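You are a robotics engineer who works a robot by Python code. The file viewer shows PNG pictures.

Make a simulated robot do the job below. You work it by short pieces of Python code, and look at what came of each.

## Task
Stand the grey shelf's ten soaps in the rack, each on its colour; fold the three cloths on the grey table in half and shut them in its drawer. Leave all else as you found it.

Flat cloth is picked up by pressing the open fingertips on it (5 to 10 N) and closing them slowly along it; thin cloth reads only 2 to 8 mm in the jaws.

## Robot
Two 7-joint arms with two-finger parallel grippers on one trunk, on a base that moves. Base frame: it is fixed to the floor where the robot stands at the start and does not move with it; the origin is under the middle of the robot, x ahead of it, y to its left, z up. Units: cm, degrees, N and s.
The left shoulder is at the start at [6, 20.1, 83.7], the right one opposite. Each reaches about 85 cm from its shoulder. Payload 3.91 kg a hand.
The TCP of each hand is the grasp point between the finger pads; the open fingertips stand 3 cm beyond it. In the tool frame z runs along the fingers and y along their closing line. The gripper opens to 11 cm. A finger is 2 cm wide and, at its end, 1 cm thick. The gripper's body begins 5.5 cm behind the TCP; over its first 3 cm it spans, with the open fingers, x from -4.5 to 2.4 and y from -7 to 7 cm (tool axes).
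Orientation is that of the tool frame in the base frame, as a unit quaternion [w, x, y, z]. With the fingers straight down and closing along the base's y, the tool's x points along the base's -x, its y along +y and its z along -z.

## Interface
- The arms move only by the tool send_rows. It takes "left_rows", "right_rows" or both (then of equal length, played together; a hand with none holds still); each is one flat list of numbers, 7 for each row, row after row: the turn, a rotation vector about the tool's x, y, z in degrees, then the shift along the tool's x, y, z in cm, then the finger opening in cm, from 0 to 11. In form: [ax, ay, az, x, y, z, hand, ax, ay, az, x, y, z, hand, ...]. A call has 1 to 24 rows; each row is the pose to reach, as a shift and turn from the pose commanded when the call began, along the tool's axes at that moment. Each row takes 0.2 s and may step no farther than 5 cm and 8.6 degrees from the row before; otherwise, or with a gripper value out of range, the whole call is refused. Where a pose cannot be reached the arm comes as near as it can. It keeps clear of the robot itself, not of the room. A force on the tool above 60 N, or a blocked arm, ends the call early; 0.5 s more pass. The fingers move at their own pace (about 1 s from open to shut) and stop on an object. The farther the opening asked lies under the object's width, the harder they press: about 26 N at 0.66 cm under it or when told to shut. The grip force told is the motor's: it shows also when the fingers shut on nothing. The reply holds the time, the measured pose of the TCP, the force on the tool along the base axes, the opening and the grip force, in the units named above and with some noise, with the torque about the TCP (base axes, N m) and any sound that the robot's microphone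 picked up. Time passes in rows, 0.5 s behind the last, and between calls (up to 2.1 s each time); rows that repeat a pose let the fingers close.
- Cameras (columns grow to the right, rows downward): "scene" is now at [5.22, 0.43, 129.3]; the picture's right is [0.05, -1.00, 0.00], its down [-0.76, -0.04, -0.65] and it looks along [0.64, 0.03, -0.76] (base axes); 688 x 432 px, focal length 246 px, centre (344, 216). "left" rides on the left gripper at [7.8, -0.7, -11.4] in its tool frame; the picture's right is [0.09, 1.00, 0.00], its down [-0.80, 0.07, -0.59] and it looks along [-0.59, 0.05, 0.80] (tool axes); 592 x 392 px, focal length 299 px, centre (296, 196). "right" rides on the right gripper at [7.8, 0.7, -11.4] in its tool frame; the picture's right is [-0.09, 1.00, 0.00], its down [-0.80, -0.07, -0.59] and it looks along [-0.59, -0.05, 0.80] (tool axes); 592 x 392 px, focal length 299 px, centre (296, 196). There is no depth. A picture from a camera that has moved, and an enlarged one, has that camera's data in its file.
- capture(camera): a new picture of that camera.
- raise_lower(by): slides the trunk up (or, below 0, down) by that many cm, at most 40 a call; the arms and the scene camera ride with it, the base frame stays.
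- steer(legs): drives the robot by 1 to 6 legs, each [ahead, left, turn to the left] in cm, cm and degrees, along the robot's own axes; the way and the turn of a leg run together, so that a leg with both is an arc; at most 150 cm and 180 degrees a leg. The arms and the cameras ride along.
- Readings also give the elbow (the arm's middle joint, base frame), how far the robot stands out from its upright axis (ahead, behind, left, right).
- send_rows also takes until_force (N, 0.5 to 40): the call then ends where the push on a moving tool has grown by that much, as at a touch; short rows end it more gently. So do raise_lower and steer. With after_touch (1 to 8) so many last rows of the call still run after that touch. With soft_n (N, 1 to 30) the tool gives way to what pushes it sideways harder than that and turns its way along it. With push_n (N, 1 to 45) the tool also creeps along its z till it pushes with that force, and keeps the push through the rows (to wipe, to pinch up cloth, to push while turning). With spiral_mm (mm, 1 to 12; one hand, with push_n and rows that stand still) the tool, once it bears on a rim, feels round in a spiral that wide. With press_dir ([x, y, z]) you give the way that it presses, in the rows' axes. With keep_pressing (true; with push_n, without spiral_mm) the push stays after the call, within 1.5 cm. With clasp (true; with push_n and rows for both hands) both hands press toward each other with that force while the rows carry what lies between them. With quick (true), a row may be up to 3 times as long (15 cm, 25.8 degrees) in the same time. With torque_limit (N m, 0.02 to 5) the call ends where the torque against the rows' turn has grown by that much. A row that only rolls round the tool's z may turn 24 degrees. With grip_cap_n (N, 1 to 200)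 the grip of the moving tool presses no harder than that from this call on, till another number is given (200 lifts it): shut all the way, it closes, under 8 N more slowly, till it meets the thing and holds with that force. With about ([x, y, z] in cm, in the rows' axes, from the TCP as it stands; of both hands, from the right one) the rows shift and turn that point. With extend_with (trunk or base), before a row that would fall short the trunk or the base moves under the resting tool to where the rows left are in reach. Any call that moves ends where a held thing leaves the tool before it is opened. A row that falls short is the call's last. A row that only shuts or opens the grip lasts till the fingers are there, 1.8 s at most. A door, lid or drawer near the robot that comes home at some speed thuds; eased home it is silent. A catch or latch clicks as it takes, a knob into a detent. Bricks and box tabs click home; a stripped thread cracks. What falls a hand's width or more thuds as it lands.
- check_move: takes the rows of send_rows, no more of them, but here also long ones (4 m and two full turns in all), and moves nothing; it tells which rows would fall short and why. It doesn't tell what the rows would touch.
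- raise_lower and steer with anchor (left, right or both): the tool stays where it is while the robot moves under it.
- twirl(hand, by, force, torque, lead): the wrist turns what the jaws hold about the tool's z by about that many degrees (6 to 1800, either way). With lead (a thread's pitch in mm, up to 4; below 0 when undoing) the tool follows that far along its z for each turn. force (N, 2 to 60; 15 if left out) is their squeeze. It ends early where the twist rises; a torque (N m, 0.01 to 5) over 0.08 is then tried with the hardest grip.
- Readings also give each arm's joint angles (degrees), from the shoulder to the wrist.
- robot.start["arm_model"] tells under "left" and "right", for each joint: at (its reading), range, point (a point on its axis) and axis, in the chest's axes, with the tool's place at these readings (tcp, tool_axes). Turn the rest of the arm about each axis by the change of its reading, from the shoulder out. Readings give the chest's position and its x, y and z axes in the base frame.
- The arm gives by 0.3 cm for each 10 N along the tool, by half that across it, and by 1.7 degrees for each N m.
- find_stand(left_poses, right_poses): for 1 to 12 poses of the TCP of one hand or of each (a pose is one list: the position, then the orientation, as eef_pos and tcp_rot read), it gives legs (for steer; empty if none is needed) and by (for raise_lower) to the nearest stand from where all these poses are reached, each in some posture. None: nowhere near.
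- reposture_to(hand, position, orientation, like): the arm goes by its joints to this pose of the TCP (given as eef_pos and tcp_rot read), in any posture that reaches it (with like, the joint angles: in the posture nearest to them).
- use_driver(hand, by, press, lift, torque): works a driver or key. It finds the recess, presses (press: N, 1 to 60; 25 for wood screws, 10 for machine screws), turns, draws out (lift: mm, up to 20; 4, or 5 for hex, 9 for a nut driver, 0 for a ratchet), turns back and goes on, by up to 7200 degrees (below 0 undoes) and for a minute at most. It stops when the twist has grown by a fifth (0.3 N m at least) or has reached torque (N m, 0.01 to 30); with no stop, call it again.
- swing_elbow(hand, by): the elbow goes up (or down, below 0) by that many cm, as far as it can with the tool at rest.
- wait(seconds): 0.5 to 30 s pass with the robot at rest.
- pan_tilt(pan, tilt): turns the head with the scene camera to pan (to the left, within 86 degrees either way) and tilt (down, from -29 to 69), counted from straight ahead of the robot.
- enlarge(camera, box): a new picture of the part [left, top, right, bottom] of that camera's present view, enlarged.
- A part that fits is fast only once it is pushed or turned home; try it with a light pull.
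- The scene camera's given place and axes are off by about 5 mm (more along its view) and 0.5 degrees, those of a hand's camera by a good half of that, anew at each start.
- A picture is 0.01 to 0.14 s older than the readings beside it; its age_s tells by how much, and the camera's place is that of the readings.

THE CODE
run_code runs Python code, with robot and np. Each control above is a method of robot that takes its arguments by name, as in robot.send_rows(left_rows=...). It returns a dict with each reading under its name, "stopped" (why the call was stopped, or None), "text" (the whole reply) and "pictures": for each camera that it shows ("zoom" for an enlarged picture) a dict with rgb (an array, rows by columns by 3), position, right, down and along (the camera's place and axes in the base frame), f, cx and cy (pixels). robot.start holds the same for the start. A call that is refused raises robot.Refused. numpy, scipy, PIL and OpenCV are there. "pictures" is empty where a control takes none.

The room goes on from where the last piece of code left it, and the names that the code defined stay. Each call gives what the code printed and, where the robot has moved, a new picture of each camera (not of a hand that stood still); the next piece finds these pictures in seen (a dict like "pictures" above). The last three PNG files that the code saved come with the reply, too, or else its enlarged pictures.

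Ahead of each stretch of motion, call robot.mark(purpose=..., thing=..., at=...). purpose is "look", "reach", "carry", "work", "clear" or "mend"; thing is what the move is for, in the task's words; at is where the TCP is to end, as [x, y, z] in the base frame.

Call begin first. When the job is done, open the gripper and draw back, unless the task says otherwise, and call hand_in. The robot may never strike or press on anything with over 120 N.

Request:
begin()

```text
The code runs in /workdir/runs/start0.
time: 0.0
left_eef_pos: [49.47, 22.98, 88.39]
left_tcp_rot: [0.0, 0.0, 1.0, 0.0]
left_wrist_force: [0.0, 0.0, 0.0]
left_torque: [0.0, 0.0, 0.0]
left_finger_gap: 11.0
left_grasp_force: 0.1
left_joint angles: [-9.7, 22.9, -2.5, 78.9, -19.2, 81.3, 10.8]
left_elbow: [19.0, 28.7, 113.7]
right_eef_pos: [52.04, -16.9, 92.05]
right_tcp_rot: [0.0, 0.0, 1.0, -0.001]
right_wrist_force: [0.0, 0.0, 0.0]
right_torque: [0.0, 0.0, 0.0]
right_finger_gap: 11.0
right_grasp_force: 0.2
right_joint angles: [-17.0, 29.4, -1.9, 66.7, -18.5, 89.3, 16.4]
right_elbow: [21.9, -25.7, 113.0]
trunk travel left (down, up): [-28.1, 30.9]
robot x, y, heading: [-0.13, -0.26, -0.1]
stands out: [57.0, 29.0, 35.0, 33.0]
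chest position: [0.17, 0.01, 83.66]
chest axes: [[1.0, 0.0, -0.0021], [0.0, 1.0, -0.0002], [0.0021, 0.0002, 1.0]]
head pan, tilt: [2.9, 49.7]
at 0 s; pictures: scene, right, left
```

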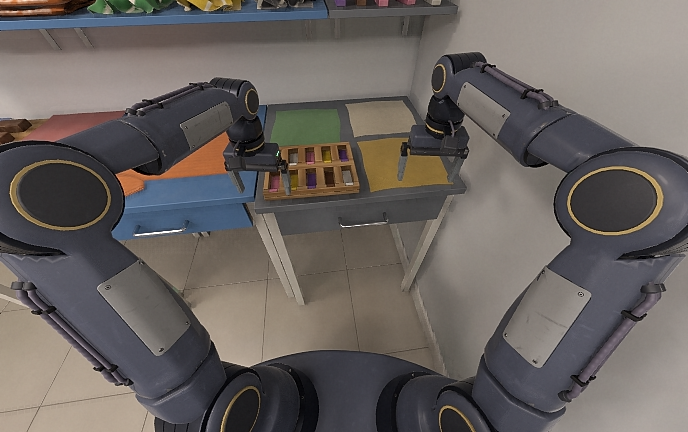

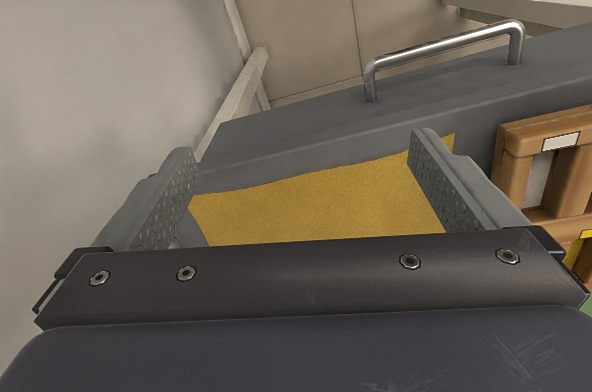

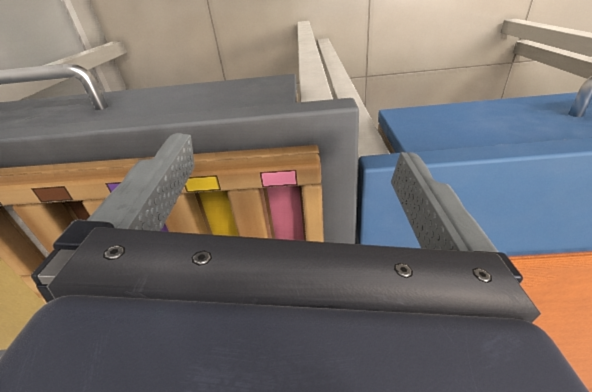

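```python
import json
print(robot.start.keys())
print(robot.start['text'])
print(robot.start['arm_model'])
for k,v in robot.start['pictures'].items():
    print(k,{a:b for a,b in v.items() if a!='rgb'})
r=robot.enlarge(camera='scene',box=[240,80,480,240])
print({a:b for a,b in r['pictures']['zoom'].items() if a!='rgb'}, r['pictures']['zoom']['rgb'].shape)
r=robot.enlarge(camera='scene',box=[300,0,480,60])
```

```text
dict_keys(['stopped', 'text', 'time', 'left_eef_pos', 'left_tcp_rot', 'left_wrist_force', 'left_torque', 'left_finger_gap', 'left_grasp_force', 'left_joint angles', 'left_elbow', 'right_eef_pos', 'right_tcp_rot', 'right_wrist_force', 'right_torque', 'right_finger_gap', 'right_grasp_force', 'right_joint angles', 'right_elbow', 'trunk travel left (down, up)', 'robot x, y, heading', 'stands out', 'chest position', 'chest axes', 'head pan, tilt', 'pictures', 'arm_model'])
time: 0.0
left_eef_pos: [49.47, 22.98, 88.39]
left_tcp_rot: [0.0, 0.0, 1.0, 0.0]
left_wrist_force: [0.0, 0.0, 0.0]
left_torque: [0.0, 0.0, 0.0]
left_finger_gap: 11.0
left_grasp_force: 0.1
left_joint angles: [-9.7, 22.9, -2.5, 78.9, -19.2, 81.3, 10.8]
left_elbow: [19.0, 28.7, 113.7]
right_eef_pos: [52.04, -16.9, 92.05]
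right_tcp_rot: [0.0, 0.0, 1.0, -0.001]
right_wrist_force: [0.0, 0.0, 0.0]
right_torque: [0.0, 0.0, 0.0]
right_finger_gap: 11.0
right_grasp_force: 0.2
right_joint angles: [-17.0, 29.4, -1.9, 66.7, -18.5, 89.3, 16.4]
right_elbow: [21.9, -25.7, 113.0]
trunk travel left (down, up): [-28.1, 30.9]
robot x, y, heading: [-0.13, -0.26, -0.1]
stands out: [57.0, 29.0, 35.0, 33.0]
chest position: [0.17, 0.01, 83.66]
chest axes: [[1.0, 0.0, -0.0021], [0.0, 1.0, -0.0002], [0.0021, 0.0002, 1.0]]
head pan, tilt: [2.9, 49.7]
{'left': {'at': [-9.67, 22.89, -2.47, 78.92, -19.16, 81.31, 10.81], 'range': [[-129.0, 129.0], [-84.0, 118.0], [-147.0, 147.0], [2.0, 152.0], [-164.0, 164.0], [-115.0, 115.0], [-172.0, 172.0]], 'point': [[5.86, 14.61, -15.08], [5.83, 20.13, 0.04], [9.7, 22.71, 9.05], [18.73, 28.72, 30.07], [28.43, 26.88, 28.6], [49.04, 22.95, 25.46], [49.06, 22.95, 18.46]], 'axis': [[-0.0019, 0.3428, 0.9394], [0.1687, 0.9261, -0.3375], [-0.3816, -0.2544, -0.8886], [0.1294, 0.9372, -0.3238], [-0.9715, 0.1852, 0.1479], [0.1874, 0.9823, 0.0008], [-0.0033, -0.0002, 1.0]], 'slides': [False, False, False, False, False, False, False], 'tcp': [49.11, 22.95, 4.96], 'tool_axes': [[-1.0, -0.0002, -0.0033], [-0.0002, 1.0, 0.0002], [0.0033, 0.0002, -1.0]]}, 'right': {'at': [-16.96, 29.42, -1.86, 66.7, -18.49, 89.33, 16.38], 'range': [[-129.0, 129.0], [-84.0, 118.0], [-147.0, 147.0], [2.0, 152.0], [-164.0, 164.0], [-115.0, 115.0], [-172.0, 172.0]], 'point': [[5.86, -14.63, -15.09], [5.83, -20.15, 0.03], [10.57, -21.82, 8.84], [21.65, -25.7, 29.38], [31.23, -22.89, 29.3], [51.58, -16.91, 29.12], [51.61, -16.91, 22.12]], 'axis': [[0.0019, 0.343, -0.9393], [-0.2924, 0.8985, 0.3275], [0.4681, -0.1642, 0.8683], [-0.2651, 0.9112, 0.3152], [0.9594, 0.282, -0.0083], [-0.282, 0.9594, -0.0021], [0.0039, -0.001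, -1.0]], 'slides': [False, False, False, False, False, False, False], 'tcp': [51.66, -16.93, 8.62], 'tool_axes': [[-1.0, -0.0001, -0.0039], [-0.0001, 1.0, -0.001], [0.0039, -0.001, -1.0]]}}
scene {'position': array([  5.22,   0.43, 129.3 ]), 'right': array([ 5.090e-02, -9.987e-01,  1.000e-04]), 'down': array([-0.7628, -0.0389, -0.6455]), 'along': array([ 0.6446,  0.0328, -0.7638]), 'f': 246.5, 'cx': 344.0, 'cy': 216.0, 'age_s': 0.042}
right {'position': array([ 44.26, -16.21, 103.49]), 'right': array([ 0.0867,  0.9962, -0.0022]), 'down': array([ 0.801 , -0.0684,  0.5948]), 'along': array([ 0.5924, -0.0533, -0.8039]), 'f': 298.9, 'cx': 296.0, 'cy': 196.0, 'age_s': 0.037}
left {'position': array([41.68, 22.34, 99.75]), 'right': array([-0.0892,  0.996 , -0.001 ]), 'down': array([0.8012, 0.0723, 0.594 ]), 'along': array([ 0.5917,  0.0522, -0.8044]), 'f': 298.9, 'cx': 296.0, 'cy': 196.0, 'age_s': 0.025}
{'position': array([  5.22,   0.43, 129.3 ]), 'right': array([ 5.090e-02, -9.987e-01,  1.000e-04]), 'down': array([-0.7628, -0.0389, -0.6455]), 'along': array([ 0.6446,  0.0328, -0.7638]), 'f': 665.7, 'cx': 300.8, 'cy': 367.2, 'age_s': 0.042} (432, 688, 3)
at 0 s; pictures: 002_zoom.png, 003_zoom.png
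```

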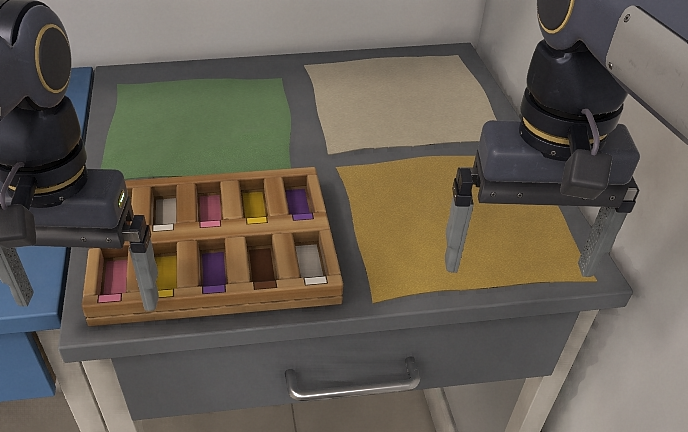

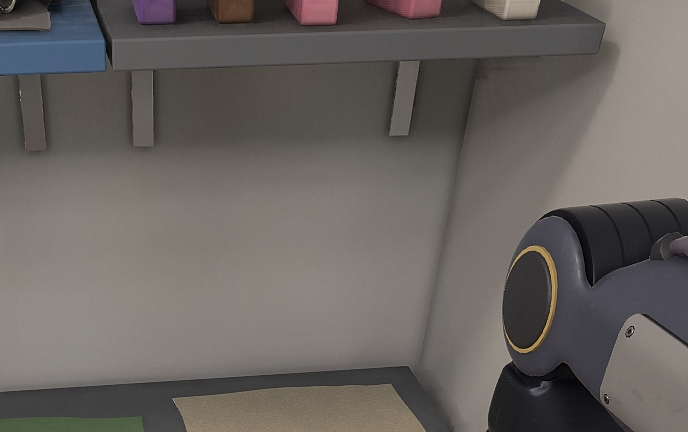

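```python
from PIL import Image, ImageDraw
import cv2
from scipy.spatial.transform import Rotation as Rot, Slerp
P={}
P['s0']=robot.start['pictures']['scene']
P['l0']=robot.start['pictures']['left']
P['r0']=robot.start['pictures']['right']
def ray(p,u,v):
    d=np.array(p['along'])+np.array(p['right'])*(u-p['cx'])/p['f']+np.array(p['down'])*(v-p['cy'])/p['f']
    return np.array(p['position'],float),d/np.linalg.norm(d)
def onz(p,u,v,z):
    o,d=ray(p,u,v); return o+d*(z-o[2])/d[2]
def proj(p,X):
    X=np.array(X,float)-p['position']
    z=X@p['along']
    return np.stack([p['cx']+p['f']*(X@p['right'])/z, p['cy']+p['f']*(X@p['down'])/z],-1)
def tri(*obs):
    A=np.zeros((3,3));b=np.zeros(3);rs=[]
    for p,u,v in obs:
        o,d=ray(p,u,v);M=np.eye(3)-np.outer(d,d);A+=M;b+=M@o;rs.append((o,M))
    X=np.linalg.solve(A,b)
    return X.round(2),[round(float(np.linalg.norm(M@(X-o))),2) for o,M in rs]
def zoom(cam,box,name=None):
    z=robot.enlarge(camera=cam,box=box)['pictures']['zoom']
    if name:P[name]=z
    return z
zoom('scene',[240,80,480,240],'s0z')
zoom('scene',[255,135,375,210],'s0rack')
zoom('scene',[310,185,430,260],'s0handle')
robot.mark(purpose='look',thing='soaps on the grey shelf',at=[52,-17,92])
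r=robot.pan_tilt(pan=-3,tilt=20)
print(r['text'])
```

```text
time: 1.4
left_eef_pos: [49.46, 22.99, 88.41]
left_tcp_rot: [-0.001, 0.0, 1.0, 0.0]
left_wrist_force: [0.1, 0.0, -0.1]
left_torque: [0.01, 0.01, 0.01]
left_finger_gap: 11.0
left_grasp_force: 0.1
left_joint angles: [-9.7, 22.9, -2.5, 78.8, -19.1, 81.4, 10.8]
left_elbow: [19.0, 28.7, 113.7]
right_eef_pos: [52.04, -16.89, 92.08]
right_tcp_rot: [-0.001, 0.0, 1.0, -0.001]
right_wrist_force: [0.0, 0.1, 0.1]
right_torque: [-0.01, 0.0, 0.0]
right_finger_gap: 11.0
right_grasp_force: 0.1
right_joint angles: [-17.0, 29.5, -1.9, 66.6, -18.5, 89.5, 16.4]
right_elbow: [21.9, -25.7, 113.0]
trunk travel left (down, up): [-28.1, 30.9]
robot x, y, heading: [-0.13, -0.26, -0.1]
stands out: [57.0, 29.0, 35.0, 33.0]
chest position: [0.17, 0.01, 83.66]
chest axes: [[1.0, 0.0, -0.0021], [0.0, 1.0, -0.0002], [0.0021, 0.0002, 1.0]]
head pan, tilt: [-3.1, 20.0]
at 1 s; pictures: scene, 004_zoom.png, 005_zoom.png, 006_zoom.png
```

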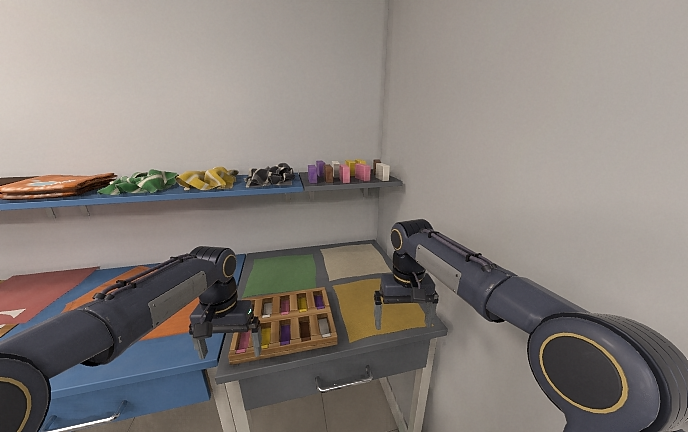

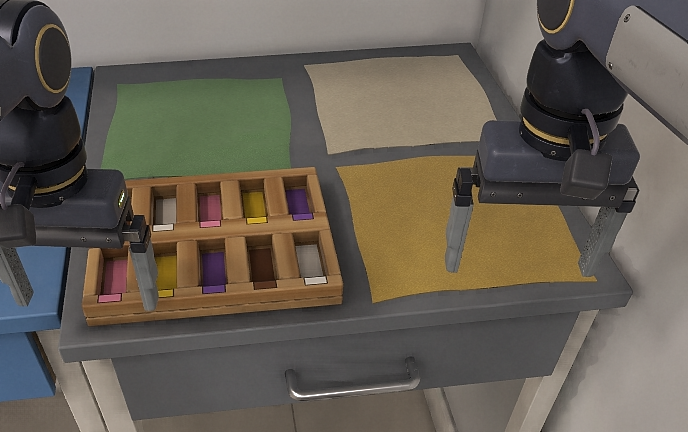

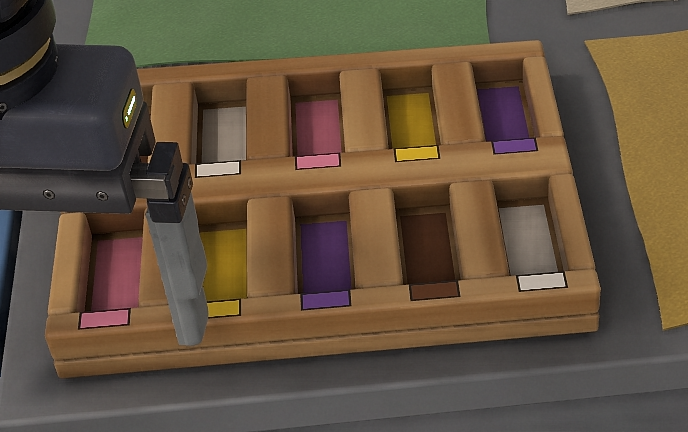

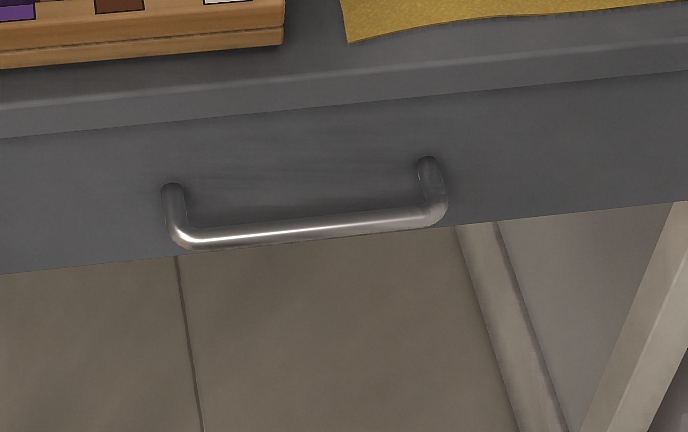

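```python
P['s1']=seen['scene']
print({a:b for a,b in P['s1'].items() if a!='rgb'})
zoom('scene',[295,140,410,212],'s1soap')
zoom('scene',[210,225,460,400],'s1tab')
zoom('scene',[220,285,345,365],'s1rack')
```

```text
{'position': array([  6.91,  -0.49, 133.95]), 'right': array([-5.360e-02, -9.986e-01,  3.000e-04]), 'down': array([-0.344 ,  0.0182, -0.9388]), 'along': array([ 0.9374, -0.0504, -0.3445]), 'f': 246.5, 'cx': 344.0, 'cy': 216.0, 'age_s': 0.022}
at 1 s; pictures: 009_zoom.png, 010_zoom.png, 011_zoom.png
```

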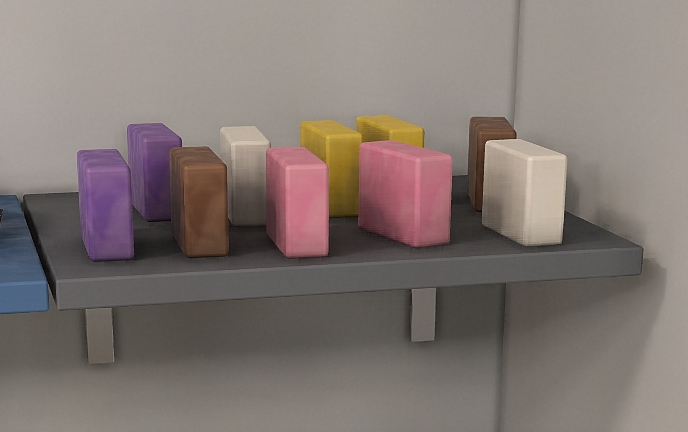

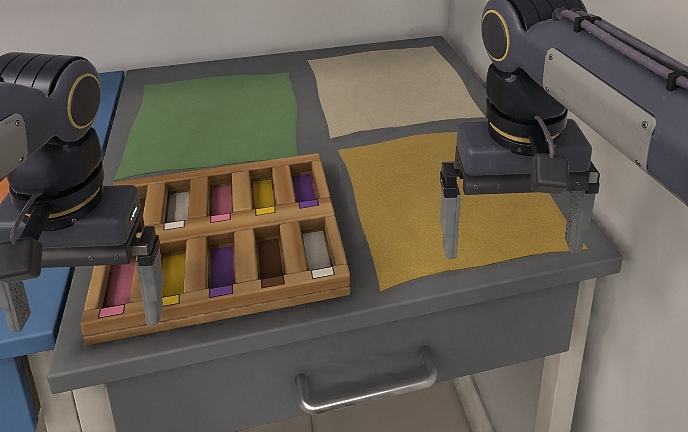

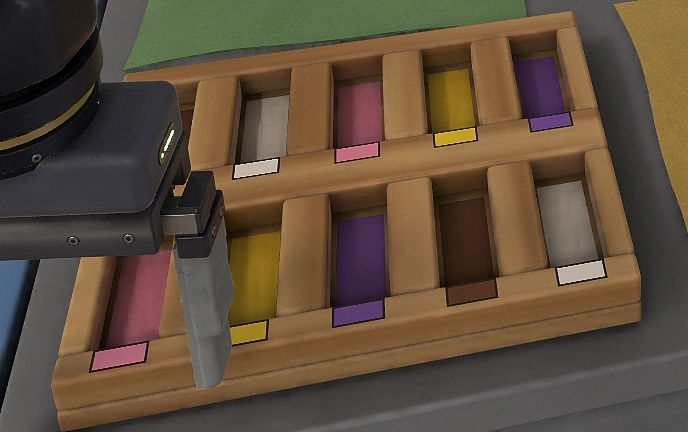

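```python
print('pink lab',tri((P['l0'],279,178),(P['s0rack'],104,319),(P['s1rack'],119,356)))
print('brown lab',tri((P['l0'],50,194),(P['s0rack'],434,290),(P['s1rack'],471,292)))
print('white lab',tri((P['r0'],561,141),(P['s0rack'],542,282),(P['s1rack'],581,272)))
print('cloth c',tri((P['r0'],454,134),(P['s0z'],372,302),(P['s1tab'],381,291)))
print('handle l base',tri((P['r0'],513,62),(P['l0'],98,107),(P['s0handle'],173,192)))
print('handle r base',tri((P['r0'],372,99),(P['s0handle'],428,165)))
zoom('left',[0,40,380,290],'l0z')
zoom('right',[332,0,592,260],'r0z')
zoom('right',[150,90,350,260],'r0z2')
```

```text
pink lab (array([53.  , 22.16, 82.47]), [0.03, 0.12, 0.14])
brown lab (array([55.19,  6.58, 83.1 ]), [0.07, 0.15, 0.08])
white lab (array([55.13,  1.45, 84.08]), [0.19, 0.27, 0.12])
cloth c (array([55.58, -4.5 , 80.87]), [0.2, 0.19, 0.18])
handle l base (array([53.14,  4.31, 71.71]), [0.25, 0.32, 0.36])
handle r base (array([55.29, -9.37, 72.07]), [0.2, 0.2])
at 1 s; pictures: 012_zoom.png, 013_zoom.png, 014_zoom.png
```

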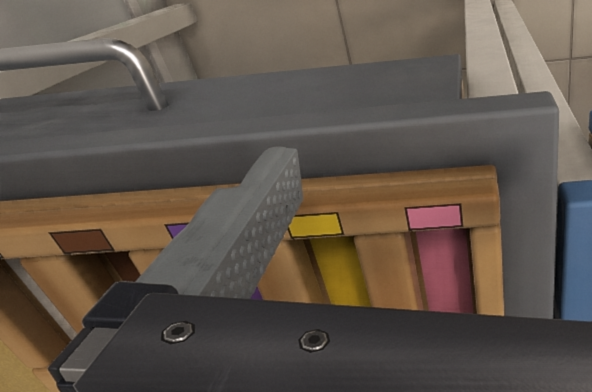

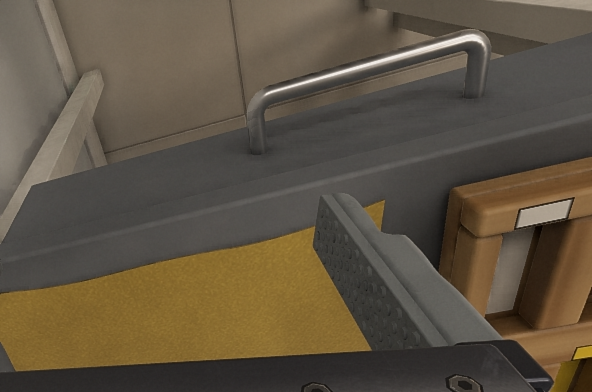

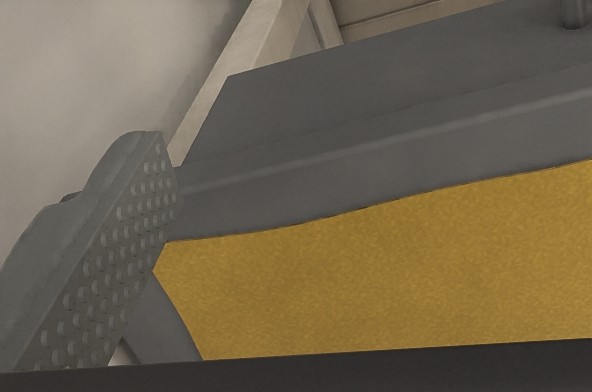

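```python
np.set_printoptions(precision=2,suppress=True,linewidth=150)
print('pink',tri((P['l0z'],435,216),(P['s0rack'],104,319),(P['s1rack'],119,356)))
print('brown',tri((P['l0z'],82,241),(P['s0rack'],434,290),(P['s1rack'],471,292)))
print('white',tri((P['r0z'],545,213),(P['s0rack'],542,282),(P['s1rack'],581,272)))
print('cloth',tri((P['r0z'],385,200),(P['s0rack'],663,329),(P['s1tab'],381,291)))
print('cloth2',tri((P['r0z2'],165,242),(P['s0z'],597,281),(P['s1tab'],588,248)))
for z in (79.5,80.5):
  print('z',z)
  p=P['s0z']
  for n,(u,v) in dict(tFL=(60,348),tFR=(631,291),tBL=(95,67),tBR=(471,43),yFL=(372,302),yFR=(597,281),yBL=(337,167),bBL=(305,66),bBR=(459,55),bFL=(330,153),bFR=(497,141),gBL=(118,85),gBR=(283,79),gFR=(291,167),gFL=(102,168)).items():
    print(n,onz(p,u,v,z))
  p=P['s1tab']
  for n,(u,v) in dict(tFL=(48,378),tFR=(621,257),tBL=(125,70),tBR=(442,36),yFL=(381,291),yFR=(588,248),yBL=(338,150),bBL=(308,60),bBR=(433,46),bFL=(331,138),gBL=(145,85),gBR=(290,72),gFL=(115,180)).items():
    print(' s1',n,onz(p,u,v,z))
```

```text
pink (array([53.01, 22.18, 82.45]), [0.05, 0.11, 0.15])
brown (array([55.32,  6.6 , 82.96]), [0.04, 0.13, 0.09])
white (array([55.14,  1.45, 84.09]), [0.21, 0.27, 0.12])
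cloth (array([55.41, -4.53, 80.98]), [0.21, 0.24, 0.15])
cloth2 (array([ 60.41, -28.47,  80.41]), [0.82, 0.35, 0.53])
z 79.5
tFL [48.54 26.84 79.5 ]
tFR [ 59.88 -32.64  79.5 ]
tBL [107.7   38.26  79.5 ]
tBR [119.26 -22.13  79.5 ]
yFL [56.74 -4.56 79.5 ]
yFR [ 61.31 -29.33  79.5 ]
yBL [81.87 -0.43 79.5 ]
bBL [109.74   5.09  79.5 ]
bBR [114.79 -19.69  79.5 ]
bFL [85.13  0.57 79.5 ]
bFR [ 89.26 -22.28  79.5 ]
gBL [102.14  33.3   79.5 ]
gBR [105.31   8.28  79.5 ]
gFR [81.56  5.61 79.5 ]
gFL [80.06 30.33 79.5 ]
 s1 tFL [48.75 26.89 79.5 ]
 s1 tFR [ 60.1  -32.82  79.5 ]
 s1 tBL [108.3   38.45  79.5 ]
 s1 tBR [119.49 -22.19  79.5 ]
 s1 yFL [56.85 -4.79 79.5 ]
 s1 yFR [ 61.64 -29.55  79.5 ]
 s1 yBL [82.1 -0.4 79.5]
 s1 bBL [110.43   5.    79.5 ]
 s1 bBR [115.04 -19.62  79.5 ]
 s1 bFL [85.13  0.63 79.5 ]
 s1 gBL [102.61  33.22  79.5 ]
 s1 gBR [105.94   8.12  79.5 ]
 s1 gFL [77.01 30.02 79.5 ]
z 80.5
tFL [47.67 26.31 80.5 ]
tFR [ 58.78 -31.98  80.5 ]
tBL [105.65  37.5   80.5 ]
tBR [116.97 -21.68  80.5 ]
yFL [55.7  -4.46 80.5 ]
yFR [ 60.18 -28.74  80.5 ]
yBL [80.33 -0.41 80.5 ]
bBL [107.64   4.99  80.5 ]
bBR [112.59 -19.29  80.5 ]
bFL [83.52  0.56 80.5 ]
bFR [ 87.58 -21.83  80.5 ]
gBL [100.19  32.64  80.5 ]
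gBR [103.3    8.12  80.5 ]
gFR [80.03  5.5  80.5 ]
gFL [78.56 29.73 80.5 ]
 s1 tFL [47.98 26.38 80.5 ]
 s1 tFR [ 59.12 -32.22  80.5 ]
 s1 tBL [106.44  37.73  80.5 ]
 s1 tBR [117.42 -21.79  80.5 ]
 s1 yFL [55.93 -4.71 80.5 ]
 s1 yFR [ 60.64 -29.02  80.5 ]
 s1 yBL [80.72 -0.4  80.5 ]
 s1 bBL [108.53   4.9   80.5 ]
 s1 bBR [113.05 -19.27  80.5 ]
 s1 bFL [83.7   0.61 80.5 ]
 s1 gBL [100.85  32.6   80.5 ]
 s1 gBR [104.12   7.96  80.5 ]
 s1 gFL [75.72 29.46 80.5 ]
at 1 s; pictures: none, as the robot has not moved
```

```python
th=np.radians(10.8); A=np.array([np.cos(th),np.sin(th),0]); B=np.array([-np.sin(th),np.cos(th),0]); O=np.array([48.3,26.6,0])
def T(X): X=np.array(X,float); return np.array([(X-O)@A,(X-O)@B,X[2]])
def W(a,b,z): return O+a*A+b*B+np.array([0,0,z])
def ona(p,u,v,a):
    o,d=ray(p,u,v); t=(a-(o-O)@A)/(d@A); return o+t*d
s0sh=dict(P['s0']); 
# zoom [300,0,480,60] geometry
import glob
print(glob.glob('*'))
im=Image.open('003_zoom.png'); print(im.info)
```

```text
['now.json', 'printed.txt', 'pics']
Traceback (most recent call last):
  File "code6", line 11, in <module>
    im=Image.open('003_zoom.png'); print(im.info)
FileNotFoundError: [Errno 2] No such file or directory: '003_zoom.png'
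at 1 s; pictures: none, as the robot has not moved
```

```python
im=Image.fromarray(P['s0']['rgb']).crop((340,190,500,400)).resize((640,840),Image.LANCZOS); im.save('a.png')
zoom('scene',[330,150,450,270],'s1corner')
Image.fromarray(P['s1corner']['rgb']).save('b.png')
```

```text
at 1 s; pictures: a.png, b.png
```

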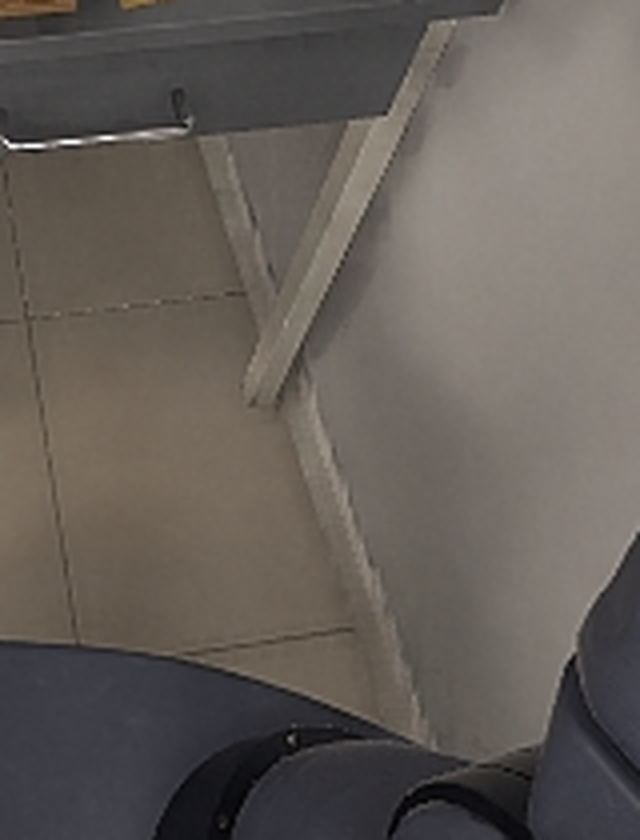

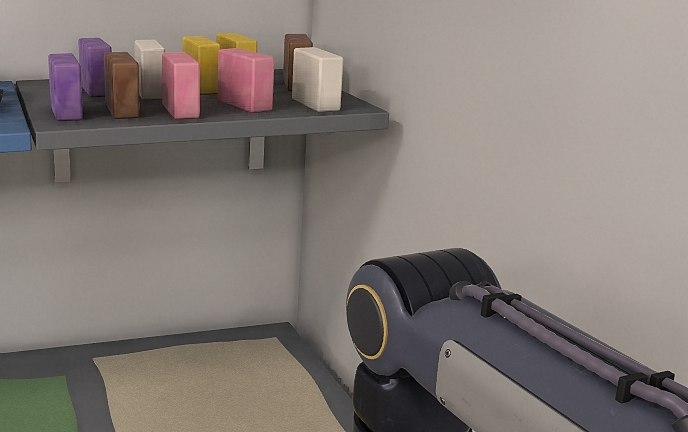

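```python
def T(X): X=np.array(X,float); return np.array([(X-O)@A,(X-O)@B,X[2]])
for (u,v) in [(245,292),(355,630),(200,140)]:
    print('skirting foot',T(onz(P['s0'],340+u/4,190+v/4,0)))
print('leg foot',T(onz(P['s0'],340+262/4,190+405/4,0)))
import os
print(os.listdir('pics'))
im=Image.open('pics/003_zoom.png'); print(im.info)
```

```text
skirting foot [ 20.32 -61.18   0.  ]
skirting foot [-25.22 -61.19   0.  ]
skirting foot [ 49.03 -61.91   0.  ]
leg foot [  3.13 -58.51   0.  ]
['011_zoom.png', '001_scene.png', '001_right.png', '012_zoom.json', '004_zoom.png', '013_zoom.json', '000_scene.png', '003_zoom.json', '005_zoom.png', '000_left.json', '001_right.json', '000_left.png', '008_left.png', '015_zoom.json', '002_zoom.json', '000_scene.json', '012_zoom.png', '011_zoom.json', '010_zoom.json', '014_zoom.json', '009_zoom.png', '008_left.json', '000_right.png', '014_zoom.png', '001_left.png', '001_left.json', '008_scene.png', '006_zoom.json', '006_zoom.png', '004_zoom.json', '010_zoom.png', '013_zoom.png', '008_scene.json', '003_zoom.png', '009_zoom.json', '008_right.json', '002_zoom.png', '005_zoom.json', '015_zoom.png', '001_scene.json', '000_right.json', '008_right.png']
{}
at 1 s; pictures: none, as the robot has not moved
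```

```python
j=json.load(open('pics/003_zoom.json')); print(j)
```

```text
{'position': [5.22, 0.43, 129.3], 'right': [0.0509, -0.9987, 0.0001], 'down': [-0.7628, -0.0389, -0.6455], 'along': [0.6446, 0.0328, -0.7638], 'f': 942.3, 'cx': 168.2, 'cy': 825.6, 'age_s': 0.042}
at 1 s; pictures: none, as the robot has not moved
```

```python
P['s0sh']={k:(np.array(v) if isinstance(v,list) else v) for k,v in j.items()}
pairs=dict(shFRtop=((605,23),(642,246)),shFRbot=((599,54),(641,274)),shFLbot=((111,70),(58,310)),shFLtop=((110,39),(56,281)),brL=((143,146),(101,362)),brR=((399,135),(423,341)),white=((520,18),(546,244)),pink=((320,24),(311,256)))
for n,(a,b) in pairs.items():
    X,e=tri((P['s0sh'],*a),(P['s1soap'],*b)); print(n,X,T(X),e)
for a in (60,61,62,63):
    print(a,'brL',T(ona(P['s1soap'],101,362,a)),'brR',T(ona(P['s1soap'],423,341,a)),'shBL',T(ona(P['s1soap'],22,194,a)),'corner',T(ona(P['s1soap'],518,50,a)))
for a in (36,38,40,42,44):
    print(a,'FR',T(ona(P['s1soap'],642,246,a)),'FL',T(ona(P['s1soap'],56,281,a)))
```

```text
shFRtop [ 97.15 -27.28 114.37] [ 37.89 -62.08 114.37] [0.02, 0.02]
shFRbot [ 97.07 -27.39 112.59] [ 37.79 -62.17 112.59] [0.03, 0.03]
shFLbot [ 89.53   8.67 112.72] [ 37.14 -25.34 112.72] [0.14, 0.14]
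shFLtop [ 88.97   8.62 114.54] [ 36.58 -25.28 114.54] [0.13, 0.13]
brL [119.65   8.75 100.69] [ 66.74 -30.9  100.69] [0.08, 0.08]
brR [121.55 -17.15 101.49] [ 63.75 -56.7  101.49] [0.04, 0.04]
white [ 96.8  -21.   114.65] [ 38.72 -55.84 114.65] [0.11, 0.11]
pink [ 94.7   -6.2  114.53] [ 39.43 -40.91 114.53] [0.1, 0.1]
60 brL [ 60.   -30.26 102.67] brR [ 60.   -55.44 102.59] shBL [ 60.   -25.24 115.38] corner [ 60.   -62.15 124.49]
61 brL [ 61.   -30.36 102.37] brR [ 61.   -55.79 102.29] shBL [ 61.  -25.3 115.2] corner [ 61.   -62.56 124.4 ]
62 brL [ 62.   -30.47 102.07] brR [ 62.   -56.14 102.  ] shBL [ 62.   -25.36 115.02] corner [ 62.   -62.97 124.31]
63 brL [ 63.   -30.58 101.78] brR [ 63.   -56.48 101.7 ] shBL [ 63.   -25.42 114.85] corner [ 63.   -63.37 124.22]
36 FR [ 36.   -61.12 114.81] FL [ 36.   -25.37 114.65]
38 FR [ 38.   -62.15 114.35] FL [ 38.   -25.53 114.18]
40 FR [ 40.   -63.19 113.88] FL [ 40.   -25.68 113.71]
42 FR [ 42.   -64.22 113.41] FL [ 42.   -25.84 113.24]
44 FR [ 44.   -65.26 112.94] FL [ 44.   -26.   112.76]
at 1 s; pictures: none, as the robot has not moved
```

```python
def show(p,name,box=None,s=2,pts=None,lines=None):
    im=Image.fromarray(p['rgb'])
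    if box is None: box=(0,0,im.width,im.height)
    im=im.crop(box).resize((int((box[2]-box[0])*s),int((box[3]-box[1])*s)),Image.BICUBIC)
    d=ImageDraw.Draw(im)
    f=lambda X:tuple(((proj(p,X)-np.array(box[:2]))*s).tolist())
    for X in (pts if pts is not None else []):
        u,v=f(X); d.ellipse([u-2,v-2,u+2,v+2],outline=(255,0,0))
    for L in (lines if lines is not None else []):
        d.line([f(X) for X in L],fill=(0,255,0),width=1)
    im.save(name)
show(P['s1soap'],'a.png',(50,90,600,290),2.5)
show(P['s0'],'b.png',(120,320,520,432),3)
for z in (15,25,35):
    print(z,[onz(P['s0'],u,v,z)[:2] for u,v in [(255,362),(300,353),(345,351),(390,357),(432,372),(447,380),(160,425)]])
```

```text
15 [array([22.61, 37.36]), array([26.76, 19.72]), array([28.45,  1.19]), array([ 27.19, -17.31]), array([ 22.77, -33.54]), array([ 20.39, -38.88]), array([ 1.72, 65.4 ])]
25 [array([21.09, 34.13]), array([24.88, 18.03]), array([26.41,  1.12]), array([ 25.27, -15.76]), array([ 21.24, -30.56]), array([ 19.06, -35.44]), array([ 2.03, 59.72])]
35 [array([19.57, 30.9 ]), array([22.99, 16.34]), array([24.38,  1.06]), array([ 23.34, -14.2 ]), array([ 19.7 , -27.59]), array([ 17.74, -32.  ]), array([ 2.33, 54.03])]
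at 1 s; pictures: a.png, b.png
```

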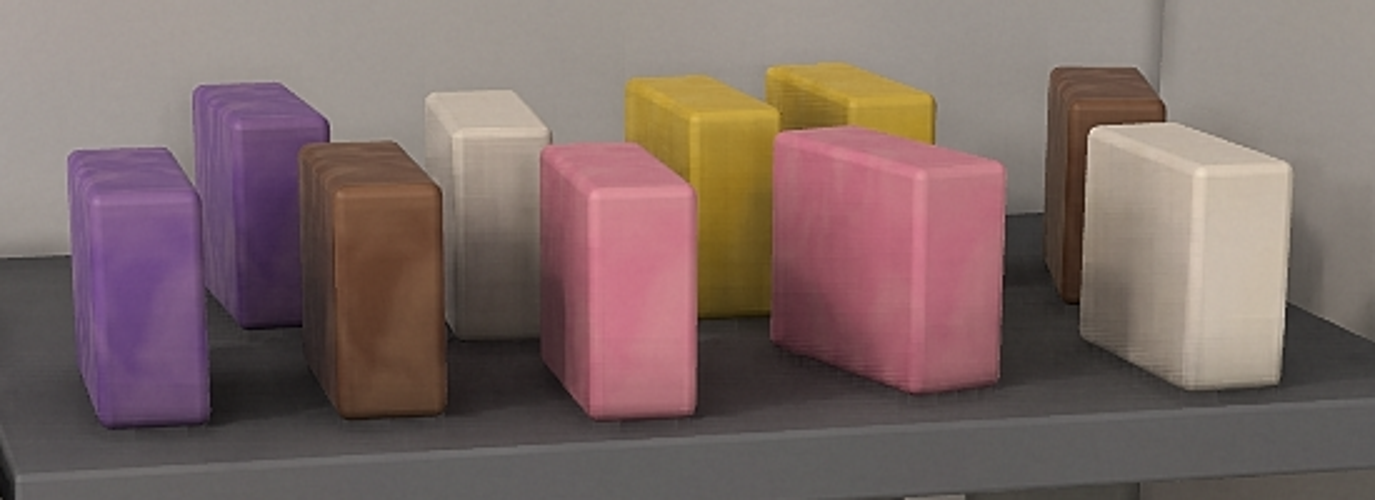

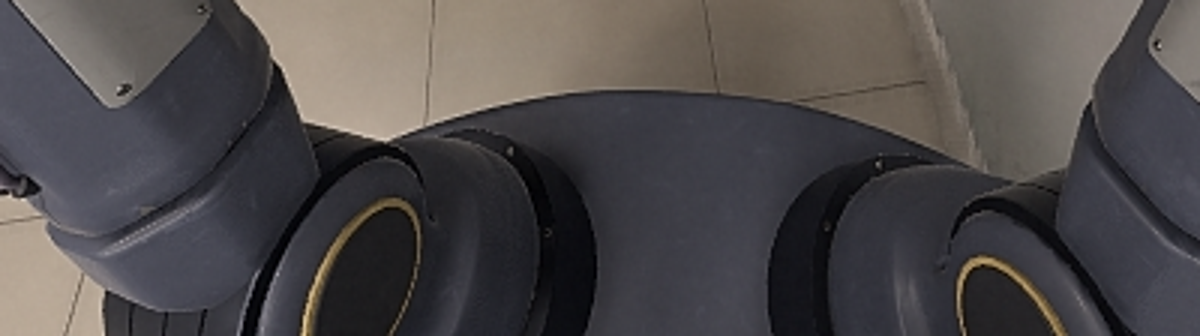

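```python
p=P['s1soap']
def z25(u,v): return 50+u/2.5,90+v/2.5
S=dict(purF=((155,427),(147,192),(118,150)),broF=((390,417),(388,185),(350,143)),pin3=((641,419),(641,187),(590,144)),pin4=((957,390),(960,166),(822,129)),whiF=((1232,389),(1242,165),(1128,125)),
 purB=((280,327),(280,122),(238,85)),whiB=((500,339),(502,128),(470,92)),yel3=((735,318),(735,111),(665,78)),yel4=(None,(892,96),(808,66)),broB=((1112,303),(1115,99),(1093,68)))
for n,(b,t,tb) in S.items():
    if b is not None:
        Xb=onz(p,*z25(*b),114.5); Xt=ona(p,*z25(*t),T(Xb)[0])
    else: Xb=np.zeros(3); Xt=onz(p,*z25(*t),120.3)
    Xtb=onz(p,*z25(*tb),Xt[2])
    print(n,T(Xb),T(Xt),T(Xtb))
p=P['s0rack']
for n,(u,v) in dict(f1=(104,319),f3=(326,300),f4=(434,290),f5=(542,282),b2=(219,169),b3=(318,161),b4=(417,153),b5=(515,146),f3fl=(300,293),f3fr=(353,289),f3bl=(292,196),f3br=(350,192),b3fl=(294,156),b3fr=(342,152),b3bl=(288,75),b3br=(341,71),cFL=(47,325),cFR=(598,280),cBR=(541,42)).items():
    X=onz(p,u,v,83.2);print(n,X,T(X))
```

```text
purF [ 41.05 -29.15 114.5 ] [ 41.05 -29.19 120.08] [ 47.75 -29.31 120.08]
broF [ 40.79 -34.8  114.5 ] [ 40.79 -34.87 120.07] [ 47.61 -35.17 120.07]
pin3 [ 39.13 -40.64 114.5 ] [ 39.13 -40.62 120.06] [ 46.05 -41.06 120.06]
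pin4 [ 40.45 -49.13 114.5 ] [ 40.45 -49.01 120.05] [ 47.23 -47.56 120.05]
whiF [ 38.93 -55.84 114.5 ] [ 38.93 -55.76 120.06] [ 45.98 -55.55 120.06]
purB [ 52.46 -33.99 114.5 ] [ 52.46 -34.16 119.96] [ 60.02 -34.16 119.96]
whiB [ 49.45 -39.41 114.5 ] [ 49.45 -39.52 120.04] [ 56.44 -40.14 120.04]
yel3 [ 50.75 -46.27 114.5 ] [ 50.75 -46.2  120.08] [ 57.68 -46.08 120.08]
yel4 [-52.43 -17.08   0.  ] [ 51.03 -50.7  120.3 ] [ 57.63 -50.31 120.3 ]
broB [ 50.33 -57.07 114.5 ] [ 50.33 -56.88 120.11] [ 56.65 -58.65 120.11]
f1 [52.11 21.85 83.2 ] [ 2.86 -5.38 83.2 ]
f3 [53.93 11.65 83.2 ] [  2.73 -15.74  83.2 ]
f4 [54.88  6.6  83.2 ] [  2.72 -20.88  83.2 ]
f5 [55.7   1.48 83.2 ] [  2.57 -26.07  83.2 ]
b2 [63.47 18.53 83.2 ] [ 13.39 -10.77  83.2 ]
b3 [64.39 13.49 83.2 ] [ 13.35 -15.89  83.2 ]
b4 [65.32  8.39 83.2 ] [ 13.31 -21.07  83.2 ]
b5 [66.18  3.28 83.2 ] [ 13.19 -26.25  83.2 ]
f3fl [54.35 12.95 83.2 ] [  3.38 -14.54  83.2 ]
f3fr [54.75 10.47 83.2 ] [  3.32 -17.05  83.2 ]
f3bl [61.49 14.42 83.2 ] [ 10.67 -14.44  83.2 ]
f3br [61.96 11.51 83.2 ] [ 10.59 -17.38  83.2 ]
b3fl [64.74 14.81 83.2 ] [ 13.94 -14.67  83.2 ]
b3fr [65.21 12.34 83.2 ] [ 13.94 -17.18  83.2 ]
b3bl [71.93 16.22 83.2 ] [ 21.26 -14.62  83.2 ]
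b3br [72.46 13.32 83.2 ] [ 21.24 -17.57  83.2 ]
cFL [51.58 24.41 83.2 ] [ 2.81 -2.76 83.2 ]
cFR [55.98 -1.2  83.2 ] [  2.34 -28.75  83.2 ]
cBR [75.87  2.27 83.2 ] [ 22.52 -29.07  83.2 ]
at 1 s; pictures: none, as the robot has not moved
```

```python
def R_of(q): return Rot.from_quat([q[1],q[2],q[3],q[0]]).as_matrix()
def q_of(R): q=Rot.from_matrix(R).as_quat(); return [float(q[3]),float(q[0]),float(q[1]),float(q[2])]
st=robot.start
Rr=R_of(st['right_tcp_rot']); pr=np.array(st['right_eef_pos'])
def ontoolx(p,u,v,x):
    o,d=ray(p,u,v); o=Rr.T@(o-pr); d=Rr.T@d; return o+d*(x-o[0])/d[0]
for n,(u,v) in dict(railLf=(82,258),railLb=(35,320),railRf=(540,228),railRb=(590,298),palmL=(0,378),palmL2=(40,335)).items(): print(n,ontoolx(P['r0'],u,v,2.4))
for n,(u,v) in dict(tipL=(191,148),tipL2=(176,149),baseL=(128,250),baseL2=(88,246),tipR=(412,129),tipR2=(430,129),stepR=(465,156),baseR=(532,226)).items(): print(n,ontoolx(P['r0'],u,v,1.0))
z=zoom('scene',[360,210,470,345],'s1hand')
box=lambda x0,x1,y0,y1,z0,z1:[[pr+Rr@np.array(c) for c in L] for L in ([(x0,y0,z0),(x1,y0,z0),(x1,y1,z0),(x0,y1,z0),(x0,y0,z0)],[(x0,y0,z1),(x1,y0,z1),(x1,y1,z1),(x0,y1,z1),(x0,y0,z1)])]
show(z,'a.png',(150,0,550,432),2.5,pts=[pr,pr+Rr@np.array([7.8,.7,-11.4]),pr+Rr@np.array([0,0,-20.5]),pr+Rr@np.array([0,0,-13.5])],lines=box(-4.5,2.4,-7,7,-8.5,-5.5))
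```

```text
railLf [ 2.4  -5.35 -6.18]
railLb [ 2.4  -5.36 -7.91]
railRf [ 2.4   6.08 -6.12]
railRb [ 2.4   5.78 -8.04]
palmL [ 2.4  -5.18 -9.05]
palmL2 [ 2.4  -4.99 -8.26]
tipL [ 1.   -5.44  2.63]
tipL2 [ 1.   -6.26  2.66]
baseL [ 1.   -5.48 -4.58]
baseL2 [ 1.   -7.03 -4.27]
tipR [1.   5.99 2.79]
tipR2 [1.   6.83 2.63]
stepR [ 1.    7.28 -0.23]
baseR [ 1.    7.32 -4.63]
at 1 s; pictures: a.png
```

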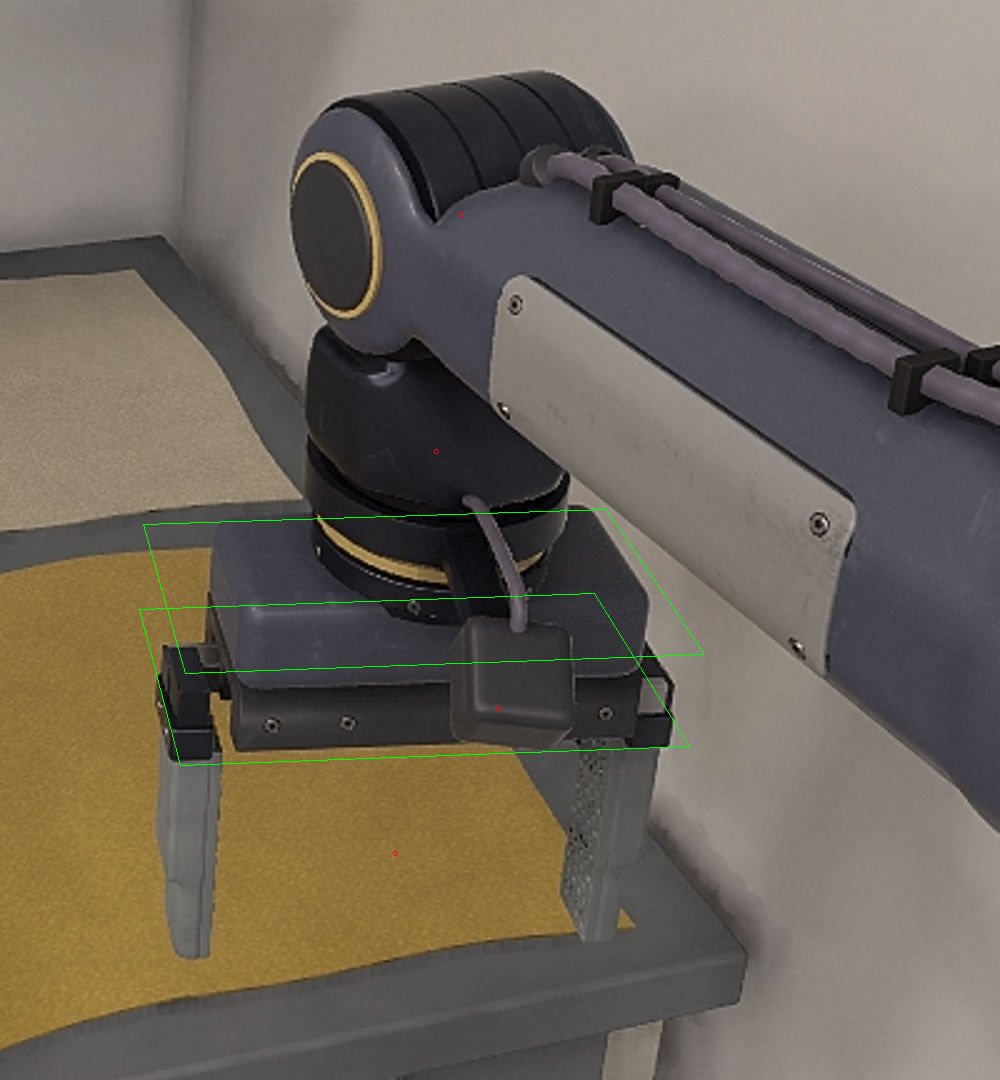

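```python
from scipy.optimize import least_squares
AM=robot.start['arm_model']
last=r if 'right_eef_pos' in r else robot.start
def fk(side,q):
    m=AM[side]; R=np.eye(3); t=np.zeros(3); pts=[]
    for i in range(7):
        p0=np.array(m['point'][i]); ax=np.array(m['axis'][i]); ax=ax/np.linalg.norm(ax)
        pts.append(R@p0+t)
        Ri=Rot.from_rotvec(ax*np.radians(q[i]-m['at'][i])).as_matrix()
        t=t+R@(p0-Ri@p0); R=R@Ri
    return R@np.array(m['tcp'])+t, R@np.array(m['tool_axes']).T, np.array(pts)
def chest(rd): return np.array(rd['chest position']),np.array(rd['chest axes']).T
def ik(side,pos,R,C,q0,w=0.01,qref=None):
    cp,cR=C; pos=cR.T@(np.array(pos)-cp); R=cR.T@R
    lo,hi=np.array(AM[side]['range']).T
    qref=np.array(q0 if qref is None else qref)
    def f(q):
        p,Rr,_=fk(side,q); return np.r_[p-pos,20*Rot.from_matrix(R.T@Rr).as_rotvec(),w*0.1*(q-qref)]
    s=least_squares(f,np.clip(q0,lo+1,hi-1),bounds=(lo,hi))
    p,Rr,pts=fk(side,s.x)
    return s.x,np.linalg.norm(s.fun[:6]),(cR@pts.T).T+cp
RD=np.array([[-1,0,0],[0,1,0],[0,0,-1.]])
def ori(yaw=0,pitch=0,roll=0,spin=0):
    # yaw from the table's depth axis; pitch: fingers lean forward; roll: fingertips to the left; spin about tool z
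    return Rot.from_euler('z',th+np.radians(yaw)).as_matrix()@Rot.from_euler('x',np.radians(roll)).as_matrix()@Rot.from_euler('y',-np.radians(pitch)).as_matrix()@RD@Rot.from_euler('z',np.radians(spin)).as_matrix()
def row(p0,R0,p,R,g): return list(np.degrees(Rot.from_matrix(R0.T@R).as_rotvec()))+list(R0.T@(np.array(p)-p0))+[float(g)]
def pose(side,rd=None):
    rd=rd or last; return np.array(rd[side+'_eef_pos']),R_of(rd[side+'_tcp_rot'])
def stand(a,b,hd,z): return W(a,b,z),Rot.from_euler('z',th+np.radians(hd)).as_matrix()
def hyp(side,C,poses):
    cp,cR=chest(last); p0,R0=pose(side); rows=[]
    for p,R in poses:
        rows+=row(p0,R0,cp+cR@C[1].T@(p-C[0]),cR@C[1].T@R,5)
    return robot.check_move(**{side+'_rows':[float(x) for x in rows]})
C=stand(-28,-18,0,114)
tests=dict(purB=(W(55,-34,119.3),ori(0,45)),broB=(W(52.5,-57.3,119.3),ori(-15,45)),whiF=(W(41.3,-55.7,119.3),ori(0,25)),
 f1_45=(W(5.8,-5.4,85.8),ori(0,45)),f1_25=(W(6,-5.4,85.8),ori(0,25)),f2_40=(W(5.8,-10.6,85.8),ori(0,40)),f3_25=(W(6,-15.7,85.8),ori(0,25)),f5_25=(W(6,-26,85.8),ori(0,25)),b1_45=(W(16.4,-5.5,85.8),ori(0,45)),b5_45=(W(16.4,-26,85.8),ori(0,45)))
for n,(p,R) in tests.items():
    q,e,pts=ik('right',p,R,C,AM['right']['at'])
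    print(n,q.round(),round(e,2),'elbow',T(pts[3]),'wrist',T(pts[5]))
    print('    ',hyp('right',C,[(p,R)])['text'])
```

```text
purB [-10.  74.  -4.   2. -20.  60.   4.] 0.64 elbow [  9.88 -36.2  124.59] wrist [ 39.75 -34.06 133.34]
     right hand would fall short: row 1 (row 1: joint 4 at its end (1 is at the shoulder); short by 1.3 cm and 1.0 degrees; the last pose is in reach with the trunk moved by 5.0 cm; with extend_with the robot looks for a place from which the rows are in reach)
broB [  7.  68.  -3.   2. -19.  60.   1.] 0.48 elbow [  8.89 -46.21 124.64] wrist [ 37.94 -53.41 133.45]
     right hand would fall short: row 1 (row 1: joint 4 at its end (1 is at the shoulder); short by 1.0 cm and 1.0 degrees; the last pose is in reach with the trunk moved by 5.0 cm; with extend_with the robot looks for a place from which the rows are in reach)
whiF [  9.  47.   1.  33. -16.  72. -12.] 0.0 elbow [  2.23 -49.64 134.41] wrist [ 32.63 -55.7  137.88]
     every row is in reach
f1_45 [ -38.   84.   24.  109. -117.   75.  151.] 0.0 elbow [  4.26 -19.96 124.66] wrist [ -8.69  -5.39 100.3 ]
     right hand would fall short: row 1 (row 1: the arm would meet the robot's body; short by 2.1 cm and 2.0 degrees; the last pose is in reach with the trunk moved by -15.0 cm; with extend_with the robot looks for a place from which the rows are in reach)
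f1_25 [-82.  79. -32. 106.   8.   9.  60.] 0.0 elbow [-17.83  -9.44 131.34] wrist [ -2.66  -5.4  104.38]
     every row is in reach
f2_40 [ -25.   82.   29.  118. -123.   78.  148.] 0.0 elbow [  8.25 -26.63 123.23] wrist [ -7.37 -10.59 101.51]
     right hand would fall short: row 1 (row 1: the arm would meet the robot's body; short by 1.9 cm and 2.0 degrees; the last pose is in reach with the trunk moved by -10.0 cm; with extend_with the robot looks for a place from which the rows are in reach)
f3_25 [ -10.   74.   32.  123. -117.   65.  135.] 0.0 elbow [  9.83 -35.84 124.66] wrist [ -2.65 -15.69 104.38]
     every row is in reach
f5_25 [  16.   73.   37.  135. -131.   72.  125.] 0.0 elbow [  8.76 -50.15 120.48] wrist [ -2.65 -25.99 104.38]
     every row is in reach
b1_45 [-87.  96. -46.  98.  21.  -0.  56.] 0.0 elbow [-20.13  -5.46 122.37] wrist [  1.91  -5.5  100.3 ]
     every row is in reach
b5_45 [-45.  74. -29. 125.  20. -44.  17.] 0.0 elbow [  0.62 -19.67 130.82] wrist [  1.91 -26.   100.3 ]
     every row is in reach
at 1 s; pictures: scene
```

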